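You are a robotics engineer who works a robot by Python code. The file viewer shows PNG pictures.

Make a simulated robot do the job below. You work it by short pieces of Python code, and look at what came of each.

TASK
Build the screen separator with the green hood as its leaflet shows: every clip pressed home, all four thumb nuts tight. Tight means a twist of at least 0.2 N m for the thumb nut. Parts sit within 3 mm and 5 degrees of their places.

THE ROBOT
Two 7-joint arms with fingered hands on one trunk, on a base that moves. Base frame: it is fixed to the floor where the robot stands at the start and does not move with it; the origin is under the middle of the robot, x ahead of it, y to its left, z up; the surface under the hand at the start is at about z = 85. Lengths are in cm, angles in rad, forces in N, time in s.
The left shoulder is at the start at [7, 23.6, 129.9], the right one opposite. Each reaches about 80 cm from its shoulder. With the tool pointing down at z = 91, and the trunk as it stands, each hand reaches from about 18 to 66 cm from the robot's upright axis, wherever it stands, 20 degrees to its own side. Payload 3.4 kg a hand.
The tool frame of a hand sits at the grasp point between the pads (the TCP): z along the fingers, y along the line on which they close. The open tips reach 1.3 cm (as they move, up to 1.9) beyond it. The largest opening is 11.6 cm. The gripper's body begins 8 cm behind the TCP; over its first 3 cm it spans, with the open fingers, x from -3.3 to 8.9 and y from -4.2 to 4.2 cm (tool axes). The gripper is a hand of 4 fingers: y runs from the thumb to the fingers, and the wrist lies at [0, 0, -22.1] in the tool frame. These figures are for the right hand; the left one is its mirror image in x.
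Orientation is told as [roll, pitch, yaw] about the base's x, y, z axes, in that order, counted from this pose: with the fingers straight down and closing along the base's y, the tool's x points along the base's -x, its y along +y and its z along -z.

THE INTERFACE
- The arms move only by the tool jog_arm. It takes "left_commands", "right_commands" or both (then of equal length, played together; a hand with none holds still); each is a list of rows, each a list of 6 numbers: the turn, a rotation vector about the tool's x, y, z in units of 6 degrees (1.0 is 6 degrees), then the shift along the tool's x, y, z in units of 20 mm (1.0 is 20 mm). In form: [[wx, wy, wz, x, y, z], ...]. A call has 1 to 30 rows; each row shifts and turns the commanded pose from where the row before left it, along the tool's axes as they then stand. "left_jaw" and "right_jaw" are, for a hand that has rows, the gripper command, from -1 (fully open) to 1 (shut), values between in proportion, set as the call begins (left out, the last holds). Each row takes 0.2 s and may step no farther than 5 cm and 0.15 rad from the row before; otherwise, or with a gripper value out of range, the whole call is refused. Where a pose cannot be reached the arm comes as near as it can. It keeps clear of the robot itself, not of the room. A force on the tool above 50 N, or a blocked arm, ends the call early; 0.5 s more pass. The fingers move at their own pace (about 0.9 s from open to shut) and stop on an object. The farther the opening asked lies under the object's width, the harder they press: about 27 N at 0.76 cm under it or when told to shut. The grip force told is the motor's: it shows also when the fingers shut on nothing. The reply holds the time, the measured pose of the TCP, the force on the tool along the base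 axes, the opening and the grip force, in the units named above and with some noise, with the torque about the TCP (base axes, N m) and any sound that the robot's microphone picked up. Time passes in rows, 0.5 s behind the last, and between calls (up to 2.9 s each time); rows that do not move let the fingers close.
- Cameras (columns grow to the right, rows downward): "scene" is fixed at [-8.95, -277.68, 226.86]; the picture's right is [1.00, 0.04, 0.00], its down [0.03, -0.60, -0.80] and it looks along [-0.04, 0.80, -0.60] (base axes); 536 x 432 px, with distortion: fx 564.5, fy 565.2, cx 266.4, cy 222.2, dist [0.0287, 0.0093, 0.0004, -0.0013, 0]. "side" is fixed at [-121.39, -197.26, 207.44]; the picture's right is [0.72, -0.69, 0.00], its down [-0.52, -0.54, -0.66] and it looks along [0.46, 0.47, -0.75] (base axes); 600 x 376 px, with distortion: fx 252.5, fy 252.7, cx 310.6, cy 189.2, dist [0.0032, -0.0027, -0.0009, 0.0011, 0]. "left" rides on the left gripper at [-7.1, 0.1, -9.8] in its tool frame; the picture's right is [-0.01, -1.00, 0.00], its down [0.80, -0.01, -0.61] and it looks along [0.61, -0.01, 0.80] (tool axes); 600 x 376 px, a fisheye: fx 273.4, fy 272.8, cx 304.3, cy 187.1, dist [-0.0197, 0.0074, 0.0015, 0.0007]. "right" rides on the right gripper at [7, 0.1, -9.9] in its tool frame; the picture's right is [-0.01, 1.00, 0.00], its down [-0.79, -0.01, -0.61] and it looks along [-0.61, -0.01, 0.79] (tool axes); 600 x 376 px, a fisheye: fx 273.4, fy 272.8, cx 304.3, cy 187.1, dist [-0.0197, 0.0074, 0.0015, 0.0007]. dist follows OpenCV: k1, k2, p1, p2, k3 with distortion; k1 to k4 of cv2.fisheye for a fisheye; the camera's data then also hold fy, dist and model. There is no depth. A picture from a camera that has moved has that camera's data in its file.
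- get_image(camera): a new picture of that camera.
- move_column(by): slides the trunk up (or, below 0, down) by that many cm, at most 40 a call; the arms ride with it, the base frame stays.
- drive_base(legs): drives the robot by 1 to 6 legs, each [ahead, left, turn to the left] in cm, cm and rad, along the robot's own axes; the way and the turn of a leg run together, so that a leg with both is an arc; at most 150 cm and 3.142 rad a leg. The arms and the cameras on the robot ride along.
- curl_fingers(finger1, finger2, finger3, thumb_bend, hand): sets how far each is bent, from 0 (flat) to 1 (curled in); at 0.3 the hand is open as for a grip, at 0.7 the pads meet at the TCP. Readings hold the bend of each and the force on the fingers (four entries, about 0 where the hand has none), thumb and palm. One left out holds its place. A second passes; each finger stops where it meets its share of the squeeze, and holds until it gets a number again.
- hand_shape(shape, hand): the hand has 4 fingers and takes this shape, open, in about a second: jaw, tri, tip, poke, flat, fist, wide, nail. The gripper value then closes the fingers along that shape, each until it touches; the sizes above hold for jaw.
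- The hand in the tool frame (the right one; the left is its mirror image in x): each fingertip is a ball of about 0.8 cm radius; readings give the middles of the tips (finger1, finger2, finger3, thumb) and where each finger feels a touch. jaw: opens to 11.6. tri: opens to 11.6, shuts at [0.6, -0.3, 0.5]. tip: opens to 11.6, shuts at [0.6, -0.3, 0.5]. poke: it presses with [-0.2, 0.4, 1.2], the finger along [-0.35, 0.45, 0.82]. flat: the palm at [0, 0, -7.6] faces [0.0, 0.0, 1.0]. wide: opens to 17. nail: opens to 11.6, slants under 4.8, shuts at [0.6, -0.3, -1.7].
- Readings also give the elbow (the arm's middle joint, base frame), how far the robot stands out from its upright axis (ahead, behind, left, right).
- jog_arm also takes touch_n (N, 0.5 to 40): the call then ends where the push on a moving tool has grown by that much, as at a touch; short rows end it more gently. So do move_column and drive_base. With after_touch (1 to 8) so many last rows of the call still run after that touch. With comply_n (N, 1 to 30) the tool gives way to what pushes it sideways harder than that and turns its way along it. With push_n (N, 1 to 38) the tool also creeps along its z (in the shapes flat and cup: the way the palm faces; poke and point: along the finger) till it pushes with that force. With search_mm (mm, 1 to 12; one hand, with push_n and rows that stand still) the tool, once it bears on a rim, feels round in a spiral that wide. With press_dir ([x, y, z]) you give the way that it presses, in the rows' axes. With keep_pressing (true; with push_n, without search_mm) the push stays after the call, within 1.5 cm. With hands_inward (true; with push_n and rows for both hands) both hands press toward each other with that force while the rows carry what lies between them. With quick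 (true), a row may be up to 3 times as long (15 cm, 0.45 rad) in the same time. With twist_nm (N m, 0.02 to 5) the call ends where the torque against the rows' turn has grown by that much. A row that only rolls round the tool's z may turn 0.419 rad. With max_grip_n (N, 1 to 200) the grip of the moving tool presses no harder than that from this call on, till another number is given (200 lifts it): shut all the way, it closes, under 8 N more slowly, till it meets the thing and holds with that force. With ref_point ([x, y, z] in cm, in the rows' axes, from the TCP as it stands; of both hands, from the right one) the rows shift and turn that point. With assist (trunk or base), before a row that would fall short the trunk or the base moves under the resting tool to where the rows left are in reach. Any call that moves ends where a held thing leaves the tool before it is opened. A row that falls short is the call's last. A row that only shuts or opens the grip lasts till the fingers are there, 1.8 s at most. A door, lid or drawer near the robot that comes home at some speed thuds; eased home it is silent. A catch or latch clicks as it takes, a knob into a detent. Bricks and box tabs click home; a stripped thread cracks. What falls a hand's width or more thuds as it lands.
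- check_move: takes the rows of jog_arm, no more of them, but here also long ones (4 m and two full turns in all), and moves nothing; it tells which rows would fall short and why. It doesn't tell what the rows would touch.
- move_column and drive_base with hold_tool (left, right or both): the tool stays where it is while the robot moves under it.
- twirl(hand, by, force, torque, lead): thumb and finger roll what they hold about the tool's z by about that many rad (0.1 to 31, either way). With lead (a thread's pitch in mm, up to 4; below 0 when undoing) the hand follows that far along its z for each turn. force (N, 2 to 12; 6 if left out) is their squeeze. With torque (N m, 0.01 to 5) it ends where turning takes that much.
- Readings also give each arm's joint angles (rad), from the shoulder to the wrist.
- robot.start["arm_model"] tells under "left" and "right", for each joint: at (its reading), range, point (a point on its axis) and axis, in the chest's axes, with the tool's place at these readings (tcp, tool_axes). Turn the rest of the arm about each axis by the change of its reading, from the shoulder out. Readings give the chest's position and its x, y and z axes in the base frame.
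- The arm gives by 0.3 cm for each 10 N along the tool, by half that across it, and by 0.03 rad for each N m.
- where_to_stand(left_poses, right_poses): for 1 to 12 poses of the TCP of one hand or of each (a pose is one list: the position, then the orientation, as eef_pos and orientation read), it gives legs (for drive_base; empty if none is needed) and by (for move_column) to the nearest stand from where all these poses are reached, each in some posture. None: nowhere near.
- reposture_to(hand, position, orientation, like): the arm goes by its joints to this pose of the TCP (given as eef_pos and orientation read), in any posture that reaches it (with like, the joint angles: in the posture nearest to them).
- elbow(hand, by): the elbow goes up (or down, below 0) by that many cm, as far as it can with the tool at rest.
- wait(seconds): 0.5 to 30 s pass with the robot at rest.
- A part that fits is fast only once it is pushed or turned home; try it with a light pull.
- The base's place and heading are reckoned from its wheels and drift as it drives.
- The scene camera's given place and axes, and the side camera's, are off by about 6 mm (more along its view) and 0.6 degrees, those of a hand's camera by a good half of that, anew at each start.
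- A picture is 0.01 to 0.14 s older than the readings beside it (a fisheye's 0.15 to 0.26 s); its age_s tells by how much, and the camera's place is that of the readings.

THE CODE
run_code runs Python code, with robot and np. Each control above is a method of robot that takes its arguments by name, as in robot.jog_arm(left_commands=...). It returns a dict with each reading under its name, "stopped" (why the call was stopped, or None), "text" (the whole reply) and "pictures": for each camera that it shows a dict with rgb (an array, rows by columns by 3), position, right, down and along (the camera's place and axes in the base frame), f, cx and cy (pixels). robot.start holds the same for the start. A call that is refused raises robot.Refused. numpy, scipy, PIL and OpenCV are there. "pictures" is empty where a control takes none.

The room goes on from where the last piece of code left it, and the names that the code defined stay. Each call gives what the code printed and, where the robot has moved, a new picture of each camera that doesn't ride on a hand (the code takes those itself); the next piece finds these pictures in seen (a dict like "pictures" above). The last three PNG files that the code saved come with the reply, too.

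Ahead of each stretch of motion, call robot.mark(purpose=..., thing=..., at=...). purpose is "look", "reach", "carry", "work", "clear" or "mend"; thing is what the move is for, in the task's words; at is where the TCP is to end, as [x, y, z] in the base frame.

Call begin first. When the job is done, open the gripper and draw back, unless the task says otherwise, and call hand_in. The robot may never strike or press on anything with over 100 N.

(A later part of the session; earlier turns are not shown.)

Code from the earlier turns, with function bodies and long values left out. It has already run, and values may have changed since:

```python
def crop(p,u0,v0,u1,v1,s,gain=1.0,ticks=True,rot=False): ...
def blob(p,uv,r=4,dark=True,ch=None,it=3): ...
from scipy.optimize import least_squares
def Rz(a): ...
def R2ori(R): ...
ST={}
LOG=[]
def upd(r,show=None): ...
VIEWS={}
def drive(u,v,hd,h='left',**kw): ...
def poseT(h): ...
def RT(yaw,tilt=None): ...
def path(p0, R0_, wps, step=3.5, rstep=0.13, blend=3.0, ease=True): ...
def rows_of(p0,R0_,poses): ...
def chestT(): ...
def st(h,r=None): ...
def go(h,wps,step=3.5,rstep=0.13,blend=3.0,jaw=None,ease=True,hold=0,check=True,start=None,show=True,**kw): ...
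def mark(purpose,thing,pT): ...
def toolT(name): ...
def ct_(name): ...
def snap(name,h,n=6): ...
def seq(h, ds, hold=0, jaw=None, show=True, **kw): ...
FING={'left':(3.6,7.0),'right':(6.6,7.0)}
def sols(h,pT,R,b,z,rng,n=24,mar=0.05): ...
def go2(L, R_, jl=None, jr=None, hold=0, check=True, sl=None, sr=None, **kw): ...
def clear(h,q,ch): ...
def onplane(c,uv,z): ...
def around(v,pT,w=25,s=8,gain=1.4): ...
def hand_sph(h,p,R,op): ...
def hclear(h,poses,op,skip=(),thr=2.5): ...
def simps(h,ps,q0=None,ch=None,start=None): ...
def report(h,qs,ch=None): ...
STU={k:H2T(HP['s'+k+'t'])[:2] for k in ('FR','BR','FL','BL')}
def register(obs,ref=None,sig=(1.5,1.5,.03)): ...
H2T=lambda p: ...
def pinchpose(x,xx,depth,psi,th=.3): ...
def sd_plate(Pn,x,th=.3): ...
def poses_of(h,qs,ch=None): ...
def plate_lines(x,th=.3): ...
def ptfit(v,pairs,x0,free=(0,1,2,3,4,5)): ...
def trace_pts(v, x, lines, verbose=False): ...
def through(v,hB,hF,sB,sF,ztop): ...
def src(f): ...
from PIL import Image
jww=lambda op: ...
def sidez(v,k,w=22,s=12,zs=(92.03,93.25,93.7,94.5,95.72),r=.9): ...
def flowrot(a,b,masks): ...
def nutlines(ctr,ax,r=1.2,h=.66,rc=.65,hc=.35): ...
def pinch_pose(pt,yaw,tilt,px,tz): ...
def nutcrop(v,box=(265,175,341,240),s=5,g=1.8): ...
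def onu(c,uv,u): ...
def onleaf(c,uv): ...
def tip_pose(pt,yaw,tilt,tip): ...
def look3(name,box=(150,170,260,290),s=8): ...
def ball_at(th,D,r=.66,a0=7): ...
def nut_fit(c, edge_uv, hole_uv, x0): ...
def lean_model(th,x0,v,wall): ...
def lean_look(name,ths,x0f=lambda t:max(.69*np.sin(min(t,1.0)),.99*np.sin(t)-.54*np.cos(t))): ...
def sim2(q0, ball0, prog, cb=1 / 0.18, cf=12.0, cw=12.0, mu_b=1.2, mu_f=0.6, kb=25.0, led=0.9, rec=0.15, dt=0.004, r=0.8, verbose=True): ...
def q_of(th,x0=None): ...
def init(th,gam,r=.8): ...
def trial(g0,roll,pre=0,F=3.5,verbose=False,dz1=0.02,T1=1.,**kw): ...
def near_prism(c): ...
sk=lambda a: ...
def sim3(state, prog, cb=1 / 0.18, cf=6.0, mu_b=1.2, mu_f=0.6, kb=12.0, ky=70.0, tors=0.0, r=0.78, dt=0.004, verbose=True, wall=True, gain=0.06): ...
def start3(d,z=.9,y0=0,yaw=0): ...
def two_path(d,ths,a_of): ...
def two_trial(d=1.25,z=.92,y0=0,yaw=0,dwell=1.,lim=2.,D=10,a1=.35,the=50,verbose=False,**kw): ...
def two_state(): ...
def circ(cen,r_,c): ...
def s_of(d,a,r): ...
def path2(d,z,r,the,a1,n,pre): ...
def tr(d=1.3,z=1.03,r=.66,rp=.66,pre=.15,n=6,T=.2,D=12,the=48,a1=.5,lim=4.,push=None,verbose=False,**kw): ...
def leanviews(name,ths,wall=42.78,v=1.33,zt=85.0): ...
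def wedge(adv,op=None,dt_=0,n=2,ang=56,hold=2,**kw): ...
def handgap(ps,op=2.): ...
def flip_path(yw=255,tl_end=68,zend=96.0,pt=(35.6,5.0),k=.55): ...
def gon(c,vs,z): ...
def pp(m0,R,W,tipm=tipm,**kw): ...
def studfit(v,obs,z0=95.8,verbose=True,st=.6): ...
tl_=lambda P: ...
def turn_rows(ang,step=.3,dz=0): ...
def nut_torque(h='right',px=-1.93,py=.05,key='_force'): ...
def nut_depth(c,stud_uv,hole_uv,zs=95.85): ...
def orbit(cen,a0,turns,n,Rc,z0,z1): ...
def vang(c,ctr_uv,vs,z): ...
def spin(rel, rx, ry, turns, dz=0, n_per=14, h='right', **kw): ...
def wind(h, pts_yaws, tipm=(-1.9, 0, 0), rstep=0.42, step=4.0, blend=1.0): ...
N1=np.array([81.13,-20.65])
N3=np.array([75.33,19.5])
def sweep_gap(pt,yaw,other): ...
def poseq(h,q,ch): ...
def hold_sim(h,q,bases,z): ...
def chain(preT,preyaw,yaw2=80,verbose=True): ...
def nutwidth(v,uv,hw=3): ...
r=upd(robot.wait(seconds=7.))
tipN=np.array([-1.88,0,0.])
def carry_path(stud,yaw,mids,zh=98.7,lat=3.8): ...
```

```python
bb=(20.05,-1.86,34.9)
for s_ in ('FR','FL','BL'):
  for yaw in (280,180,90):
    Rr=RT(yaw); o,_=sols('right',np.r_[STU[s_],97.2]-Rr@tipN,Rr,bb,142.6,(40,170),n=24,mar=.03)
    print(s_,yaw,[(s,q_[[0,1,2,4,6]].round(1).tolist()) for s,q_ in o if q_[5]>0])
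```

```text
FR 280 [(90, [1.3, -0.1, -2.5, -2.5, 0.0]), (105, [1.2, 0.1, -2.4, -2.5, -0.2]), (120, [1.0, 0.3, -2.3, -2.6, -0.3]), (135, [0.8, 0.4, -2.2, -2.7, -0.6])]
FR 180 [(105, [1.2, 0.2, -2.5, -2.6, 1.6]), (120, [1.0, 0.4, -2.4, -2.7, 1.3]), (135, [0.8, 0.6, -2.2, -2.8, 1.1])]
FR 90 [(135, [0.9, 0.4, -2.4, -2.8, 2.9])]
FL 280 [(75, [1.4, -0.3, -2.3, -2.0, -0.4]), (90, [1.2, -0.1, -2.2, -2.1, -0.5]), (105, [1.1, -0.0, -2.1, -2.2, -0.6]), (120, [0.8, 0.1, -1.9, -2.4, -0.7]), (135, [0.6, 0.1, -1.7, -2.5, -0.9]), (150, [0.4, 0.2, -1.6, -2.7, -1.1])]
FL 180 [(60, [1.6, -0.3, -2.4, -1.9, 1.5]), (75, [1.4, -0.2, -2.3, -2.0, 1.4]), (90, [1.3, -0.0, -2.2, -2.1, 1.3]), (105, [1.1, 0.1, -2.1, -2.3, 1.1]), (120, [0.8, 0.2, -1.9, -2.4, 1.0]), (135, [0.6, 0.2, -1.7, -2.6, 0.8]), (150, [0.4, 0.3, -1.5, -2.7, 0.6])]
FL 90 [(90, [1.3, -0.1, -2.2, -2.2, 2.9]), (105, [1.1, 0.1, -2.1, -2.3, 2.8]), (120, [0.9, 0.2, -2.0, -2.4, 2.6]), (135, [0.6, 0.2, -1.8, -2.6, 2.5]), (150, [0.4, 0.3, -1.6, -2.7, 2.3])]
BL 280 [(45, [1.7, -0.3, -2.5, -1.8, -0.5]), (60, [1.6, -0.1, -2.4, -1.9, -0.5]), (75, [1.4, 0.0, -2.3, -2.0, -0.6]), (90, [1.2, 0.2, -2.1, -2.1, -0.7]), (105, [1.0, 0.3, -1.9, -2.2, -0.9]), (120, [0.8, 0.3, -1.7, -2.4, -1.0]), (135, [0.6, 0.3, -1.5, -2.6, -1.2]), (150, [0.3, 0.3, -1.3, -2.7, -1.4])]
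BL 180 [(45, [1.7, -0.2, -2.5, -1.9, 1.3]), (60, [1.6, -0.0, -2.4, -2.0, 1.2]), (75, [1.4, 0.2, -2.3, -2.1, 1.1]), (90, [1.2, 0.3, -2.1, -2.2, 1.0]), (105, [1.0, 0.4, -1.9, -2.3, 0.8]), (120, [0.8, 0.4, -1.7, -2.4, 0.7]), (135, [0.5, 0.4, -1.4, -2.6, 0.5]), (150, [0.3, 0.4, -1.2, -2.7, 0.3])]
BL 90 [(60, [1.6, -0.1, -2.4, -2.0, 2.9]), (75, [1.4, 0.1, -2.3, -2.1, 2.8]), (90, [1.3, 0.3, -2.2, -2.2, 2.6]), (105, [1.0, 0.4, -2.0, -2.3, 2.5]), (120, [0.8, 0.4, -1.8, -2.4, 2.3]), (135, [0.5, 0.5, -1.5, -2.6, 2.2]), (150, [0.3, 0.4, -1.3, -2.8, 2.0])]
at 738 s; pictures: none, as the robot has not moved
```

```python
FING['right']=(3.2,5.9)
for mids in ([([78.5,-24.5,108],.15),([76,-20,117],.28),([66,-11,117],.42),([55,-2,107],.62),([45,1,101],.8)],
             [([78.5,-24.5,108],.2),([76,-19,117],.35),([66,-8,116.5],.55),([56,1,106],.75),([46,2,100.5],.9)],
             [([78.5,-24.5,108],.22),([76,-21,117],.36),([66,-14,116.5],.52),([57,-7,104.5],.72),([47,-2,100],.88)]):
  for yaw in (285,):
    ps=carry_path(STU['FR'],yaw,mids); p,R=poseT('right'); rows=rows_of(p,R,ps); qs=simps('right',ps)
    print(yaw,len(ps),robot.check_move(right_commands=rows[:30])['text'].split('\n')[0][:160],hclear('right',ps[2:],4.5,skip=('nutA',)),handgap(ps,4.5)); report('right',qs); print(' maxq4 %.2f'%np.array(qs)[:,3].max(),[clear('right',q_,chestT())['leaf'][0] for q_ in qs])
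```

```text
285 25 every row is in reach {'sFR': 1.75} 14.4
right [0.85, 0.54, -2.11, 2.39, -2.65, 1.52, -0.73] sw 127 {'wallL': (30.0, 'cam'), 'leaf': (3.0, 'tip')} margin 0.12 j4 minq2 0.54 minq4 1.14
 maxq4 2.40 [3.8, 5.6, 5.4, 3.9, 3.3, 4.3, 4.7, 5.3, 4.7, 4.4, 4.1, 3.0, 3.0, 3.7, 4.4, 5.4, 6.6, 8.0, 9.5, 11.2, 12.2, 11.6, 11.0, 10.3, 10.0]
285 26 every row is in reach {'leaf': 1.78, 'sFR': 1.75} 14.4
right [0.8, 0.57, -2.07, 2.39, -2.68, 1.54, -0.77] sw 130 {'wallL': (28.3, 'cam'), 'leaf': (1.9, 'tip')} margin 0.12 j4 minq2 0.57 minq4 1.14
 maxq4 2.40 [3.8, 5.7, 5.6, 4.6, 4.3, 3.9, 4.7, 5.1, 5.8, 5.8, 4.8, 4.1, 4.0, 3.6, 1.9, 1.9, 2.6, 3.3, 4.6, 6.4, 8.4, 10.7, 11.8, 10.9, 10.1, 9.8]
285 25 every row is in reach {'leaf': 1.17, 'sFR': 1.75} 14.4
right [0.74, 0.59, -2.02, 2.39, -2.7, 1.56, -0.82] sw 134 {'wallL': (32.2, 'cam'), 'leaf': (1.2, 'tip')} margin 0.11 j4 minq2 0.59 minq4 1.14
 maxq4 2.40 [3.8, 5.7, 5.6, 4.9, 4.2, 4.1, 4.6, 5.2, 5.8, 5.7, 4.5, 4.0, 3.5, 1.7, 1.2, 1.5, 1.9, 2.9, 4.7, 6.7, 9.0, 12.3, 10.9, 9.9, 9.7]
at 738 s; pictures: scene, side
```

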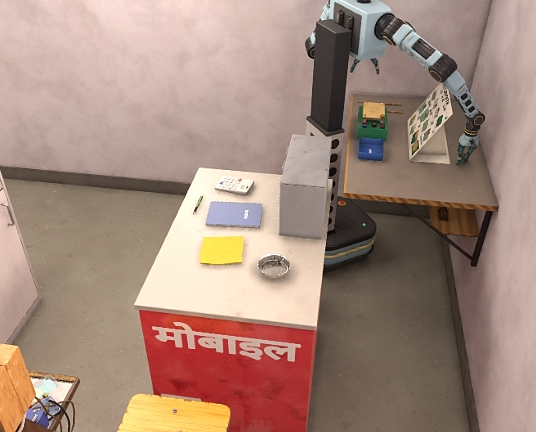

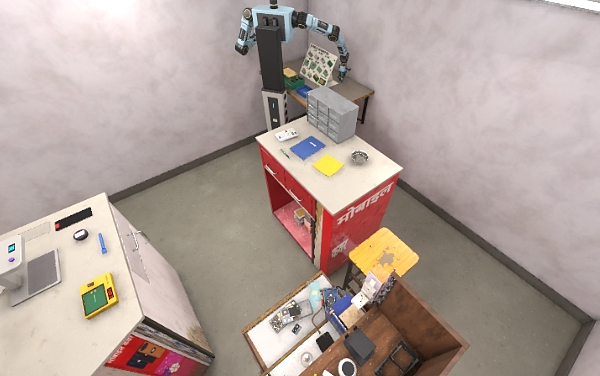

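```python
ps=carry_path(STU['FR'],285,[([78.7,-24.5,108],.15),([76.5,-20,118],.28),([66,-11,118.5],.42),([54,-2,108],.62),([45,1,101.2],.8)],zh=98.75); p,R=poseT('right'); rows=rows_of(p,R,ps); qs=simps('right',ps)
t1=robot.check_move(right_commands=rows)['text']; assert 'every row is in reach' in t1,t1
print(len(ps),min(clear('right',q_,chestT())['leaf'][0] for q_ in qs),np.array(qs)[:,3].max())
mark('carry','thumb nut',[*STU['FR'],98.3])
r=upd(robot.jog_arm(right_commands=rows),'right'); two_state(); print(ST['right_fingertips'][1:3],LOG[-1].get('right_touch'))
snap('R270','right',n=3); c=ct_('R270'); Pv,Rv=toolT('R270'); print(Pv)
Image.fromarray(VIEWS['R270']['p']['rgb']).resize((1200,752)).save('/tmp/b.png')
Image.fromarray(np.hstack([around('R270',[*STU[k],95.85],16,10,1.) for k in STU])).save('/tmp/a.png')
```

```text
25 3.5 2.423713901142964
right t 743.9 T [33.84 -2.39 98.83] rpyT [  0.29  -0.17 -75.02] F [-0.17 -0.22  0.1 ] M [0.01 0.03 0.01] open 0.0 gf 0.1 ff [0.1, 21.6, 21.7, 0.1, 0.1, 0.1]
    q [ 0.85  0.54 -2.12  2.39 -2.66  1.52 -0.72] sw 128 elbT [ 59.93 -16.95 125.  ] {'leaf': (9.9, 'elbow'), 'wallL': (34.1, 'cam'), 'wallB': (23.4, 'elbow'), 'stud': (1.5, 'tip')} chestT [ 19.94  -1.71 142.32] hd 34.9
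     ['right_touch: [-, [-1.91, 1.18, 1.36], [-1.94, -1.19, 1.46], -]', "right joints allow a turn about the tool's z of: [4.014, -2.967]", 'stops so far: 1']
balls [[35.86, -3.81, 97.46], [32.76, -4.64, 97.54]] d 1.60 near [2.96 1.87] touch [(1, [-0.37, -0.12, 0.02]), (2, [0.45, 0.07, -0.17])]
[[-1.89, 1.57, 1.38], [-1.89, -1.64, 1.29]] [None, [-1.91, 1.18, 1.36], [-1.94, -1.19, 1.46], None]
[33.91 -2.36 98.71]
at 744 s; pictures: scene, side, b.png, a.png
```

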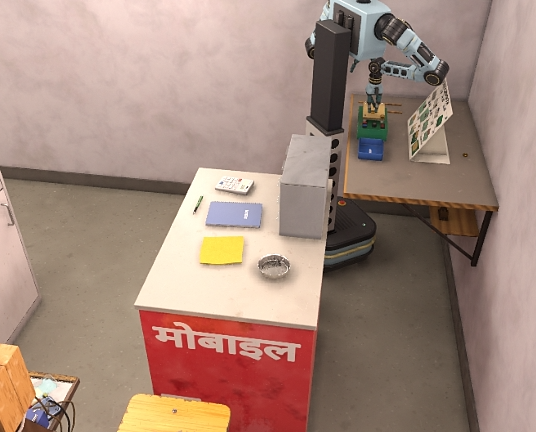

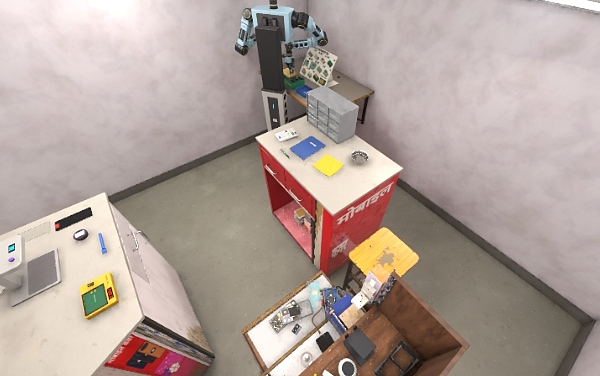

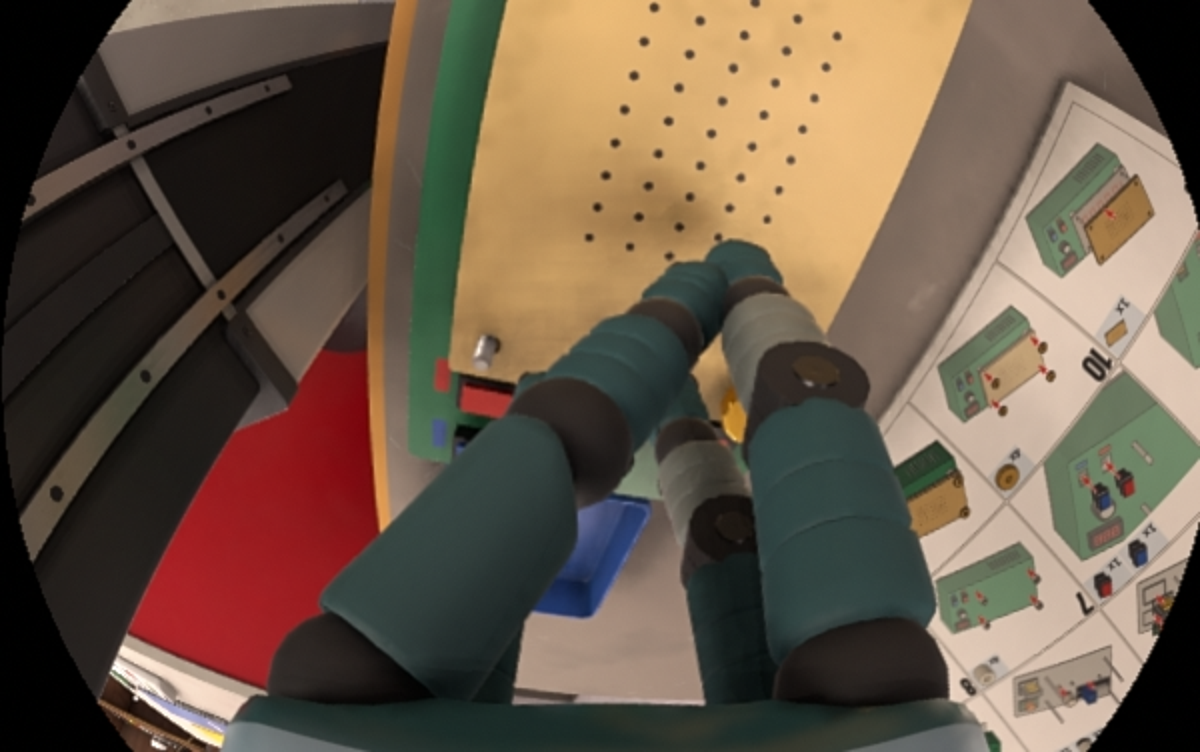

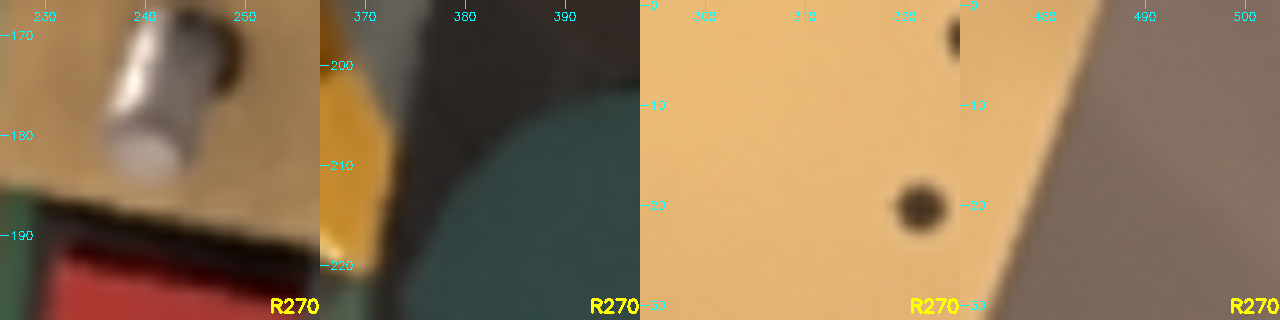

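```python
from scipy import ndimage as ndi
def grid_fit(v,z=94.72):
    cc=ct_(v); g=cc['rgb'].astype(float).mean(2); sm=ndi.gaussian_filter(g,1.); bg=ndi.median_filter(g,13); d=(bg-sm)/np.maximum(bg,1); mx=(ndi.maximum_filter(d,7)==d)&(d>.25)
    P=[]
    for v_,u_ in zip(*np.nonzero(mx)):
        if not(8<u_<590 and 8<v_<366): continue
        X=onplane(cc,(u_,v_),z); rgb=cc['rgb'][v_-5:v_+6:10,u_-5:u_+6:10].reshape(-1,3).astype(float)
        if abs(X[0]-35.4)<2.9 and abs(X[1]-2.6)<5.1 and (rgb[:,0]>1.25*rgb[:,2]).all() and rgb[:,0].min()>110: P.append(onplane(cc,blob(cc,(u_,v_),3.5),z)[:2])
    P=np.array(P); best_=None
    D=P[:,None]-P[None]; L=np.linalg.norm(D,axis=2); nb=D[(L>.8)&(L<1.25)]; a=np.angle(np.exp(4j*np.arctan2(nb[:,1],nb[:,0])).mean())/4; s=np.median(np.linalg.norm(nb,axis=1)); ij=np.round((P-P[0])@Rz(a)[:2,:2]/s)
    A=np.c_[ij,np.ones(len(P))]; co=np.linalg.lstsq(A,P,rcond=None)[0]; res=np.linalg.norm(A@co-P,axis=1); ok=res<.12; co=np.linalg.lstsq(A[ok],P[ok],rcond=None)[0]
    return len(P),ok.sum(),np.linalg.norm(co[0]).round(4),np.linalg.norm(co[1]).round(4),round(float(cc['position'][2]-z),2),P[ok].min(0).round(2),P[ok].max(0).round(2)
for v_ in ('R246','R240','R250','R259','R253','R270'): print(v_,grid_fit(v_))
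for z in (95.75,95.85,95.95): print(z,tl_(onplane(c,(240.3,181.8),z)).round(2))
```

```text
R246 (42, np.int64(18), np.float64(1.1239), np.float64(1.0519), 11.77, array([32.96, -1.11]), array([37.51,  6.13]))
R240 (21, np.int64(10), np.float64(0.8651), np.float64(0.8999), 12.47, array([33.14, -1.04]), array([37.61,  4.39]))
R250 (27, np.int64(5), np.float64(0.0), np.float64(0.9008), 13.18, array([34.31, -1.08]), array([34.34,  2.52]))
R259 (27, np.int64(11), np.float64(0.8403), np.float64(0.9002), 12.16, array([34.22, -1.11]), array([37.69,  3.49]))
R253 (31, np.int64(11), np.float64(0.8358), np.float64(0.8961), 11.76, array([34.25, -1.  ]), array([37.6 ,  6.19]))
R270 (36, np.int64(7), np.float64(0.0), np.float64(0.8991), 13.51, array([36.4 ,  0.93]), array([36.42,  6.33]))
95.75 [-1.76 -3.62  2.94]
95.85 [-1.69 -3.59  2.84]
95.95 [-1.61 -3.56  2.74]
at 744 s; pictures: none, as the robot has not moved
```

```python
p,R=poseT('right'); D=R@np.array([.21,-3.59,0]); D[2]=0
r=seq('right',[D*.25,D*.45,D*.25+[0,0,-.1],D*.05+[0,0,-.15]],show=False)
snap('R271','right',n=1); print(toolT('R271')[0],Pv+D)
r=seq('right',[(0,0,-.15)]*7,touch_n=3.); two_state(); print(ST['right_fingertips'][1:3],LOG[-1].get('right_touch'))
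snap('R272','right',n=1); c=ct_('R272'); Pv,Rv=toolT('R272'); print(Pv)
Image.fromarray(VIEWS['R272']['p']['rgb']).resize((1200,752)).save('/tmp/b.png')
```

```text
[30.49 -3.03 98.57] [30.39 -3.08 98.71]
right t 746.6 T [30.58 -3.13 98.03] rpyT [  0.23  -0.11 -74.96] F [ 0.67 -0.52  1.2 ] M [-0.05 -0.03  0.01] open 0.0 gf 0.0 ff [0.1, 21.9, 21.5, 0.1, 0.1, 0.0]
    q [ 0.76  0.44 -2.16  2.35 -2.73  1.58 -0.64] sw 137 elbT [ 57.92 -15.41 122.43] {'leaf': (9.6, 'elbow'), 'wallL': (34.9, 'cam'), 'wallB': (25.5, 'elbow'), 'stud': (2.6, 'tip')} chestT [ 19.93  -1.71 142.32] hd 34.9
    STOPPED: stopped in row 6 (right hand): the force on the tool changed by as much as was asked; the commanded pose now lies on the row's line, as far along as the tool got
     ['right_touch: [-, [-1.92, 1.19, 1.38], [-1.93, -1.29, 1.38], -]', "right joints allow a turn about the tool's z of: [3.84, -2.618]", 'stops so far: 1', "stopped in row 6 (right hand): the force on the tool changed by as much as was asked; the commanded pose now lies on the row's line, as far along as the tool got"]
balls [[32.59, -4.55, 96.66], [29.49, -5.39, 96.74]] d 1.60 near [3.12 2.23] touch [(1, [-0.36, -0.13, -0.0]), (2, [0.35, 0.05, -0.09])]
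[[-1.89, 1.57, 1.38], [-1.89, -1.64, 1.29]] [None, [-1.92, 1.19, 1.38], [-1.93, -1.29, 1.38], None]
[30.48 -3.04 98.08]
at 747 s; pictures: scene, side, b.png
```

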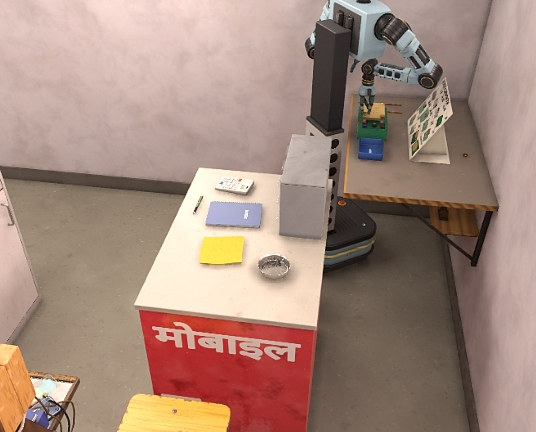

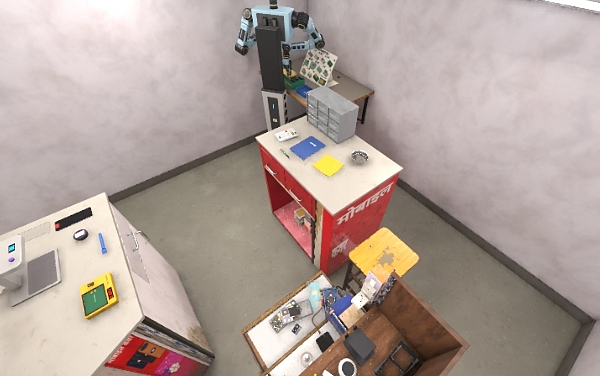

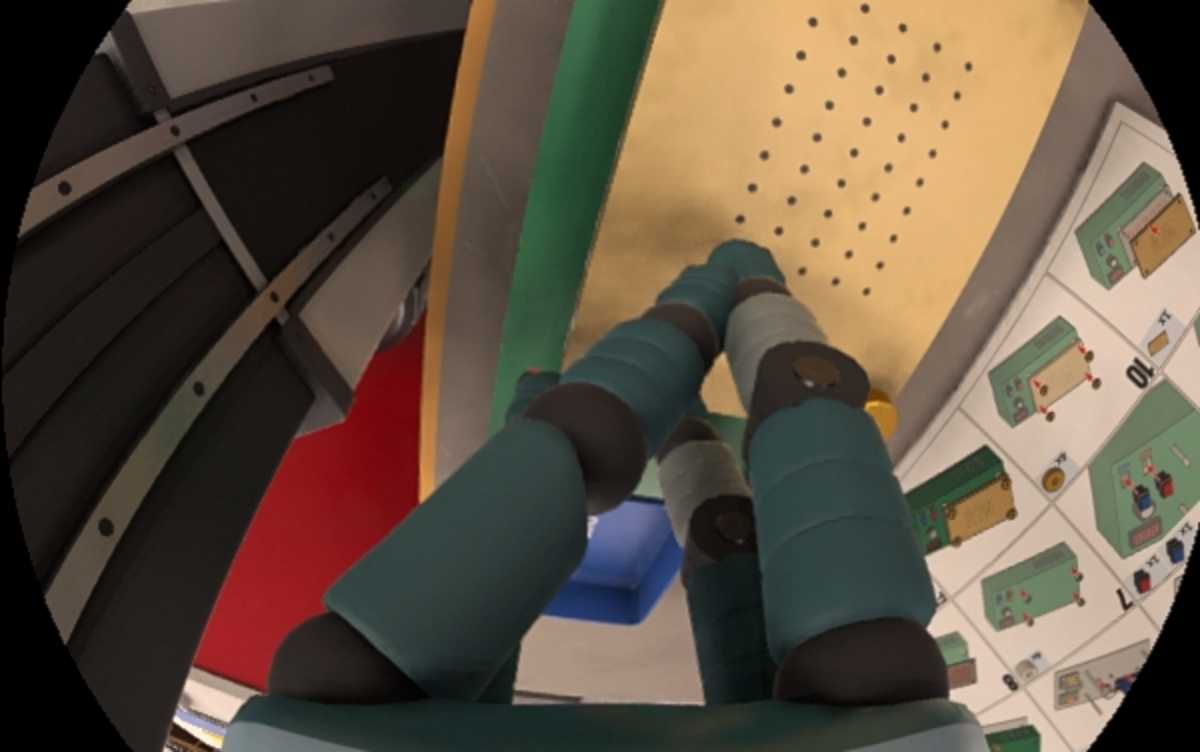

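```python
def grid_org(v,z=94.72):
    cc=ct_(v); g=cc['rgb'].astype(float).mean(2); sm=ndi.gaussian_filter(g,1.); bg=ndi.median_filter(g,13); d=(bg-sm)/np.maximum(bg,1); mx=(ndi.maximum_filter(d,7)==d)&(d>.25); P=[]
    for v_,u_ in zip(*np.nonzero(mx)):
        if not(8<u_<590 and 8<v_<366): continue
        X=onplane(cc,(u_,v_),z); rgb=cc['rgb'][v_-5:v_+6:10,u_-5:u_+6:10].reshape(-1,3).astype(float)
        if abs(X[0]-35.4)<2.9 and abs(X[1]-2.6)<4.3 and (rgb[:,0]>1.25*rgb[:,2]).all() and rgb[:,0].min()>90: P.append(onplane(cc,blob(cc,(u_,v_),3.5),z)[:2])
    P=np.array(P); pit=np.array([1.12,.9]); o=np.array([35.35,2.55]); o=o+np.angle(np.exp(2j*np.pi*(P-o)/pit).mean(0))/2/np.pi*pit; ij=np.round((P-o)/pit)*pit; ok=np.linalg.norm(P-o-ij,axis=1)<.2; P,ij=P[ok],ij[ok]
    so=least_squares(lambda x:(x[:2]+x[3]*ij@Rz(x[2])[:2,:2].T-P).ravel(),[*o,0,1]); h=cc['position'][2]-z
    return len(P),so.x[:2].round(3),round(float(np.degrees(so.x[2])),2),'plate z %.2f'%(cc['position'][2]-h/so.x[3]),round(float(np.sqrt((so.fun**2).mean())),3)
for v_ in ('R250','R259','R253','R270','R271','R272'): print(v_,grid_org(v_))
print('stud in R270',onplane(ct_('R270'),(240.3,181.8),95.85).round(2),'nut now',(Pv+Rv@[-1.9,-.02,2.3]).round(2))
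```

```text
R250 (27, array([35.43,  2.53]), 0.51, 'plate z 94.73', 0.002)
R259 (27, array([35.34,  2.52]), 1.8, 'plate z 94.73', 0.002)
R253 (33, array([35.4 ,  2.59]), 0.61, 'plate z 94.67', 0.004)
R270 (36, array([35.3 ,  2.72]), 0.22, 'plate z 94.70', 0.003)
R271 (40, array([35.13,  2.86]), 0.25, 'plate z 94.73', 0.004)
R272 (41, array([35.4 ,  2.95]), 0.21, 'plate z 94.78', 0.005)
stud in R270 [30.89 -4.91 95.85] nut now [30.96 -4.88 95.79]
at 747 s; pictures: none, as the robot has not moved
```

```python
def grid_pose(v):
    cc=ct_(v); n,o,a,zs,_=grid_org(v); z=float(zs.split()[-1]); n,o,a,zs,_=grid_org(v,z); return np.r_[o,z],a
def stud_by_grid(v,rel):
    o,a=grid_pose(v); P,R=toolT(v); return R.T@(o+Rz(np.radians(a))@rel-P)
o,a=grid_pose('R270'); relFR=Rz(-np.radians(a))@(onplane(ct_('R270'),(240.3,181.8),o[2]+1.13)-o); print(relFR)
snap('R273','right',n=4)
for v_ in ('R270','R271','R272','R273'): print(v_,stud_by_grid(v_,relFR).round(2))
o,a=grid_pose('R259'); relBR=Rz(-np.radians(a))@(onplane(ct_('R259'),(301.9,199.2),o[2]+1.13)-o); print(relBR)
o,a=grid_pose('R253'); print(Rz(-np.radians(a))@(onplane(ct_('R253'),(329.7,30),o[2]+1.13)-o),Rz(-np.radians(a))@(onplane(ct_('R253'),(306.3,205.7),o[2]+1.13)-o))
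print('first nut at touch',stud_by_grid('R251',relBR).round(2))
```

```text
[-4.45 -7.63  1.13]
R270 [-1.7  -3.6   2.86]
R271 [-1.75 -0.26  2.71]
R272 [-1.71  0.02  2.18]
R273 [-1.71  0.02  2.18]
[ 4.27 -7.64  1.13]
[-4.46 -7.83  1.13] [ 4.21 -7.76  1.13]
first nut at touch [-1.87  0.22  2.06]
at 747 s; pictures: none, as the robot has not moved
```

```python
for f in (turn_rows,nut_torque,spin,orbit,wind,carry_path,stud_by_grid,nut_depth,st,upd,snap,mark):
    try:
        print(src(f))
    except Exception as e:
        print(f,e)
st()
```

```text
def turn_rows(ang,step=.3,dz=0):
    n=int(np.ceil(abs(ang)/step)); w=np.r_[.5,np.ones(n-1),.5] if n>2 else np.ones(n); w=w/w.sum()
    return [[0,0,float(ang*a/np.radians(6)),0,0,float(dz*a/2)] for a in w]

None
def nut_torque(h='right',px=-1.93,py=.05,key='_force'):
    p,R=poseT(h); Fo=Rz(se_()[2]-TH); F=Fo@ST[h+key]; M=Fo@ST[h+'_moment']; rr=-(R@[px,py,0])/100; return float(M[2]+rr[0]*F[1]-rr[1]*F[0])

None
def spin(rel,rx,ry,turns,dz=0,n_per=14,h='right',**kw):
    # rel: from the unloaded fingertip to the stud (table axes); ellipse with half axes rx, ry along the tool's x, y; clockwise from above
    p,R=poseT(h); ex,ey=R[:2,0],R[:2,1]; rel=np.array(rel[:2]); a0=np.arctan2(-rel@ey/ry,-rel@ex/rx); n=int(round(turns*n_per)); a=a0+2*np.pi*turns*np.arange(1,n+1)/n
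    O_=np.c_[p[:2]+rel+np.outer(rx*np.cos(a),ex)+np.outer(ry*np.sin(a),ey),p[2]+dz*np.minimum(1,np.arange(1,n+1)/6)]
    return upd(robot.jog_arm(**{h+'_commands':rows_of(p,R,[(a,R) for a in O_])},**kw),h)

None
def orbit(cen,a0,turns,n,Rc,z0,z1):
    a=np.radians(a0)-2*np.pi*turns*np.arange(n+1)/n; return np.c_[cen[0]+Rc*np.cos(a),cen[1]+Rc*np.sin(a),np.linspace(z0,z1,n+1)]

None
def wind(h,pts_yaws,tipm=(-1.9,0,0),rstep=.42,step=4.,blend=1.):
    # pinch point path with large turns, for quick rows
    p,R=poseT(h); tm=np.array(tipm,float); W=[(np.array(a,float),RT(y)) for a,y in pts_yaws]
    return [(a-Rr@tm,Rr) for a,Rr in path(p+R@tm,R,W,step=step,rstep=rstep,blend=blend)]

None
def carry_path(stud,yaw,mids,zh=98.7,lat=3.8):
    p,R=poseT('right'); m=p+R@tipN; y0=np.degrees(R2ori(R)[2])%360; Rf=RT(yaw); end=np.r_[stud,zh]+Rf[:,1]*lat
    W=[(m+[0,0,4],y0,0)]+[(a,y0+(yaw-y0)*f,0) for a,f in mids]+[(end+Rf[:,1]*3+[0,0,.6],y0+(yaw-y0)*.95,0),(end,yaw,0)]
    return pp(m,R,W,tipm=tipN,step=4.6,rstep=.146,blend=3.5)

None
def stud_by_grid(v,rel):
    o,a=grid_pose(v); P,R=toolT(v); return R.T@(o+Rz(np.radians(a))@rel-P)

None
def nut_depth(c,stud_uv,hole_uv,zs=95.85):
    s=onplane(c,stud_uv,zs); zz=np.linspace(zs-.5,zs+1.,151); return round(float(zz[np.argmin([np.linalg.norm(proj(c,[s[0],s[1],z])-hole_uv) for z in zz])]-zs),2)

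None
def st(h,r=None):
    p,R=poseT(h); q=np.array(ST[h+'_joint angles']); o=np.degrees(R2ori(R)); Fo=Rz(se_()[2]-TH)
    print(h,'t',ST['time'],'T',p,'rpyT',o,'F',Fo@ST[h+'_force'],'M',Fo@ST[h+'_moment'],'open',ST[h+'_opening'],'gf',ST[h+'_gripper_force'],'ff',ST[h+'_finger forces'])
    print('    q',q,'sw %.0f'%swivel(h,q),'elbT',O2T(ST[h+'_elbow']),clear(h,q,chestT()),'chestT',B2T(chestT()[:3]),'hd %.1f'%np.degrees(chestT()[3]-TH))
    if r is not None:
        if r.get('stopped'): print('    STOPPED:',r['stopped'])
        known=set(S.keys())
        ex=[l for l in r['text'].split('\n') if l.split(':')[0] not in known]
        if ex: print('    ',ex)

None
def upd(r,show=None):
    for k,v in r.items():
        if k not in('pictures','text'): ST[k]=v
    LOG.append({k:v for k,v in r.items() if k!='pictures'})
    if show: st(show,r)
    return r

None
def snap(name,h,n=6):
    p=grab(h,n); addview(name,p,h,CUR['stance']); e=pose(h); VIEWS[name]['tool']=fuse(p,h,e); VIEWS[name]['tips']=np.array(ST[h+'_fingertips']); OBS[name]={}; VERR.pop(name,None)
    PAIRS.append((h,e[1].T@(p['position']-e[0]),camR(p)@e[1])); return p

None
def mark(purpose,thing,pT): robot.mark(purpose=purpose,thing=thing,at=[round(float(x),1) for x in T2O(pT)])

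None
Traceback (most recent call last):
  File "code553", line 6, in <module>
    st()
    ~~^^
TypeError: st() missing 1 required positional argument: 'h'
at 747 s; pictures: none, as the robot has not moved
```

```python
st('right')
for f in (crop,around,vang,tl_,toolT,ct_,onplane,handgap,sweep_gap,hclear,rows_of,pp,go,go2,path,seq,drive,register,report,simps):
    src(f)
print(STU,N1,N3,tipN)
```

```text
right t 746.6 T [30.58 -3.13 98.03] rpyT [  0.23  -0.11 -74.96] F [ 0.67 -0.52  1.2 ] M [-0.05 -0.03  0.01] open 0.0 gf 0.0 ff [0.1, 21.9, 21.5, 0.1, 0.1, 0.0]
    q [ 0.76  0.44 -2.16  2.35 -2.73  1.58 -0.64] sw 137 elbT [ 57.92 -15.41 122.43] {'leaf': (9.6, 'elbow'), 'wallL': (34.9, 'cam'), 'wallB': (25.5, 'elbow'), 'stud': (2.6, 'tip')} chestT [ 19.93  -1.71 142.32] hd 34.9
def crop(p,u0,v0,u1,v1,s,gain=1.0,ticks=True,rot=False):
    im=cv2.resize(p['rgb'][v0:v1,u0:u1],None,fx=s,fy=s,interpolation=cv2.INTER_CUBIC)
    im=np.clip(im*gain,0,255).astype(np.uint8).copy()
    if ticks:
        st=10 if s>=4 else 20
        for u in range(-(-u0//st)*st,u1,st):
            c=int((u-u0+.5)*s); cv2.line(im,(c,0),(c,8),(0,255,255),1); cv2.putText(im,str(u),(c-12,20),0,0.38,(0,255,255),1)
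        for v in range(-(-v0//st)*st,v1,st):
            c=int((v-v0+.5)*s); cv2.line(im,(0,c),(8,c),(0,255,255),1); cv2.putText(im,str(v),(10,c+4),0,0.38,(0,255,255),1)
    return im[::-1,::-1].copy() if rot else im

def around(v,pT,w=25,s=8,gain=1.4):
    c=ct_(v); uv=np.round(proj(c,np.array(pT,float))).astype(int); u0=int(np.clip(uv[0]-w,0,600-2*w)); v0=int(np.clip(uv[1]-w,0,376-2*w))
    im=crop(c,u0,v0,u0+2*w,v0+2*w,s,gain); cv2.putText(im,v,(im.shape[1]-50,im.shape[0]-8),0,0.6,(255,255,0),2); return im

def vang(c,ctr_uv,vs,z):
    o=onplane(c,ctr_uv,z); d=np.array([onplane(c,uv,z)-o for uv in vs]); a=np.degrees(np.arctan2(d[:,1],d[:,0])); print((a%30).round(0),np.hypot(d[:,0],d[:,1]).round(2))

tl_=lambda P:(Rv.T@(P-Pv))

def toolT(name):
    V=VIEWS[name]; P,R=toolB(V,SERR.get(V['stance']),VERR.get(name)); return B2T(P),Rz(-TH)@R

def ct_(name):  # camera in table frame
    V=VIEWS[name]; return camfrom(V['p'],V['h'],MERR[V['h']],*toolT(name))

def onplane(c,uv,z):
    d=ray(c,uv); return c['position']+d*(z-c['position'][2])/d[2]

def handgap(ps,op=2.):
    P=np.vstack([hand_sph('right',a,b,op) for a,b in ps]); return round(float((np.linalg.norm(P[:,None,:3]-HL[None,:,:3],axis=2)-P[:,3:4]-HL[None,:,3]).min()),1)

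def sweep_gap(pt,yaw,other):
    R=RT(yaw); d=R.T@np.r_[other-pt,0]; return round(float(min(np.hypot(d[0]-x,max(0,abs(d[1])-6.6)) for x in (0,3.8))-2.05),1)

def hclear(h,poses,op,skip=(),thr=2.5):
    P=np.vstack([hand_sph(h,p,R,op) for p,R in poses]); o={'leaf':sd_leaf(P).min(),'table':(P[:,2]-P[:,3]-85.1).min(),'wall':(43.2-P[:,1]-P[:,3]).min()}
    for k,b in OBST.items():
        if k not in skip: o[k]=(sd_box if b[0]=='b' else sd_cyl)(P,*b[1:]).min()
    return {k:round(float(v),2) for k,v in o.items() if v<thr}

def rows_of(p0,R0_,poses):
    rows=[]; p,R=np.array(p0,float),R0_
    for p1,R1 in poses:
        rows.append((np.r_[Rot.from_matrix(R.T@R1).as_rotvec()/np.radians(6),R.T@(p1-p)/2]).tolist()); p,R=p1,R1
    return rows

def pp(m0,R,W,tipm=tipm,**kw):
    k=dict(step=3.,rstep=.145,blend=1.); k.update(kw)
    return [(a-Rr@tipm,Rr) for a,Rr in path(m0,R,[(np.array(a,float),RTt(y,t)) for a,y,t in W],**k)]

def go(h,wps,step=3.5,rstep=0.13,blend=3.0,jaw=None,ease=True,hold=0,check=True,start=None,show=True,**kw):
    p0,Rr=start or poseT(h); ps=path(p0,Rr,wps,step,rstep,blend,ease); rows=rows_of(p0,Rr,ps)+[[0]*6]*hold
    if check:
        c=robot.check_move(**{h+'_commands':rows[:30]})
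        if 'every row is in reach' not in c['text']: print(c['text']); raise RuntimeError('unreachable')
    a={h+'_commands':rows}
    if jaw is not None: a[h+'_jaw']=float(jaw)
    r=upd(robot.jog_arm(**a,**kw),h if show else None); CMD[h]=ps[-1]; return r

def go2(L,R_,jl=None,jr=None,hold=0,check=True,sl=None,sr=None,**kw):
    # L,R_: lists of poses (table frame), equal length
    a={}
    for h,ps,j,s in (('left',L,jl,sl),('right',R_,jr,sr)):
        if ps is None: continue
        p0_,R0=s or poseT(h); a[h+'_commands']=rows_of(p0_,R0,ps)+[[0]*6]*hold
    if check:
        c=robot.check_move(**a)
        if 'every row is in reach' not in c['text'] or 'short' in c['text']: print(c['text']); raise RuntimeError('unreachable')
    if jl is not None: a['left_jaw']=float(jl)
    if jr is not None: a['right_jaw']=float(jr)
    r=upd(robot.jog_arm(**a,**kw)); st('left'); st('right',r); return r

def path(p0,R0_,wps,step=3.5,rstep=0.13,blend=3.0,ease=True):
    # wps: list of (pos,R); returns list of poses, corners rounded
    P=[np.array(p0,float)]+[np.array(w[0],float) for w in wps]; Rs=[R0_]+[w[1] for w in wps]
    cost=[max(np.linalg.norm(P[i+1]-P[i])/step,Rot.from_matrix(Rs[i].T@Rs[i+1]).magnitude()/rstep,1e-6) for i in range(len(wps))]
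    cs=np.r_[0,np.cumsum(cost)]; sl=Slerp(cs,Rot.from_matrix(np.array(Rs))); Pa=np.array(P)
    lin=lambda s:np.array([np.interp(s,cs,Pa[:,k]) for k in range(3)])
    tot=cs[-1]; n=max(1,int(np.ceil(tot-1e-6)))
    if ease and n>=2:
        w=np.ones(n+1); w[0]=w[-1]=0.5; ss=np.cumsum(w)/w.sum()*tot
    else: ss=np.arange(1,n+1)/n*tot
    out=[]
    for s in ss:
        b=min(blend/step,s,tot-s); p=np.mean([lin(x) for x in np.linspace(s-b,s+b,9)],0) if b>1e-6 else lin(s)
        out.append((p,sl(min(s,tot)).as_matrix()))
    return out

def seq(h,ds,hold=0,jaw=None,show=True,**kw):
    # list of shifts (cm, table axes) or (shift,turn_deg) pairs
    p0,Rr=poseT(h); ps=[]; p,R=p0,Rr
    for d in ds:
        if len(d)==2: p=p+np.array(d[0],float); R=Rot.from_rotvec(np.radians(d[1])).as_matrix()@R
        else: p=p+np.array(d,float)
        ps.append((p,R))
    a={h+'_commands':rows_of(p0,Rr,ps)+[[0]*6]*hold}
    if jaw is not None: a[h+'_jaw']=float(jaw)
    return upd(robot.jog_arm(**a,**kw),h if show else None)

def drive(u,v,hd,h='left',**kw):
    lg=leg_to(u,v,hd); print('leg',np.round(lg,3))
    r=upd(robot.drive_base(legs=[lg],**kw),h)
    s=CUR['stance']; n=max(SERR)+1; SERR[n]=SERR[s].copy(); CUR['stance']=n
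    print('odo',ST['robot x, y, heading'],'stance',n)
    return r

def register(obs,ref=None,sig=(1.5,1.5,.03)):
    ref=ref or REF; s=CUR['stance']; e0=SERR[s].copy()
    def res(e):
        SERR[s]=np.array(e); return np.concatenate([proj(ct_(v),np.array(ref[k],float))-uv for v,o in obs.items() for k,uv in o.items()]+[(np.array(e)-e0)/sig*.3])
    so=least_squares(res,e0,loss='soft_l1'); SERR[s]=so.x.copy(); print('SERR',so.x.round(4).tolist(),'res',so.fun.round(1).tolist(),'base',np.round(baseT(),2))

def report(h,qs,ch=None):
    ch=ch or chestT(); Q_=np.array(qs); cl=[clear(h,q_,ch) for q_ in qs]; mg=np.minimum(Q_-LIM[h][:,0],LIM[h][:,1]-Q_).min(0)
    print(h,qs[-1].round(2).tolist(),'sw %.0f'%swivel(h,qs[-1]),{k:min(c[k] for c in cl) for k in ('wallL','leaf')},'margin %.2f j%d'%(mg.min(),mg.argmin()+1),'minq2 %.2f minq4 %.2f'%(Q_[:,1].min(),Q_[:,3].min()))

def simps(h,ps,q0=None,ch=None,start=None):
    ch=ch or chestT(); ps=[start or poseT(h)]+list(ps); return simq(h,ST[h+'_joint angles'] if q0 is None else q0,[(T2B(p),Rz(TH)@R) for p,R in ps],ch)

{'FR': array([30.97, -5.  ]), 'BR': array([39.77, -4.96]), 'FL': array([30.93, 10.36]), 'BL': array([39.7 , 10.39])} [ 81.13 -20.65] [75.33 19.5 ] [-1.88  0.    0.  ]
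at 747 s; pictures: none, as the robot has not moved
```

```python
p,R=poseT('right')
m=p+R@[-1.78,0,0]; Rf=RT(125)
mark('work','thumb nut',np.r_[(m-Rf@[-1.9,0,0])[:2],97.2])
rows=turn_rows(2.78,.146)
rows[0][3]=0.11/2
print(len(rows))
c=robot.check_move(right_commands=rows,ref_point=[-1.9,0,1.4]); print(c['text'][:300])
r=upd(robot.jog_arm(right_commands=rows,ref_point=[-1.9,0,1.4],push_n=3,twist_nm=.25),'right')
print(nut_torque())
snap('R274','right'); Image.fromarray(crop(ct_('R274'),150,60,450,376,3,1.2)).save('a.png')
```

```text
21
every row is in reach
right fingertips at the last pose, as now bent (base frame): [[29.4, -12.7, 96.5], [28.8, -8.7, 96.6], [31.7, -7.1, 96.6], [30.1, -12.3, 97.9]]
right t 751.4 T [32.03 -6.51 97.26] rpyT [ -0.     0.23 125.8 ] F [ 2.79 -2.98  2.8 ] M [0.03 0.01 0.03] open 0.0 gf 0.1 ff [0.0, 22.2, 22.5, 0.0, 0.0, 0.0]
    q [ 0.67  0.64 -2.15  2.4  -2.88  1.54  2.02] sw 148 elbT [ 58.25 -21.4  123.22] {'leaf': (9.8, 'elbow'), 'wallL': (43.9, 'knuckle'), 'wallB': (25.3, 'elbow'), 'stud': (2.3, 'tip')} chestT [ 20.01  -1.87 142.33] hd 34.9
     ['right_touch: [-, [-1.9, 1.08, 1.39], [-1.75, -1.17, 1.36], -]', "right joints allow a turn about the tool's z of: [0.873, -5.585]", 'stops so far: 1']
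0.03807564858421999
at 751 s; pictures: scene, side, a.png
```

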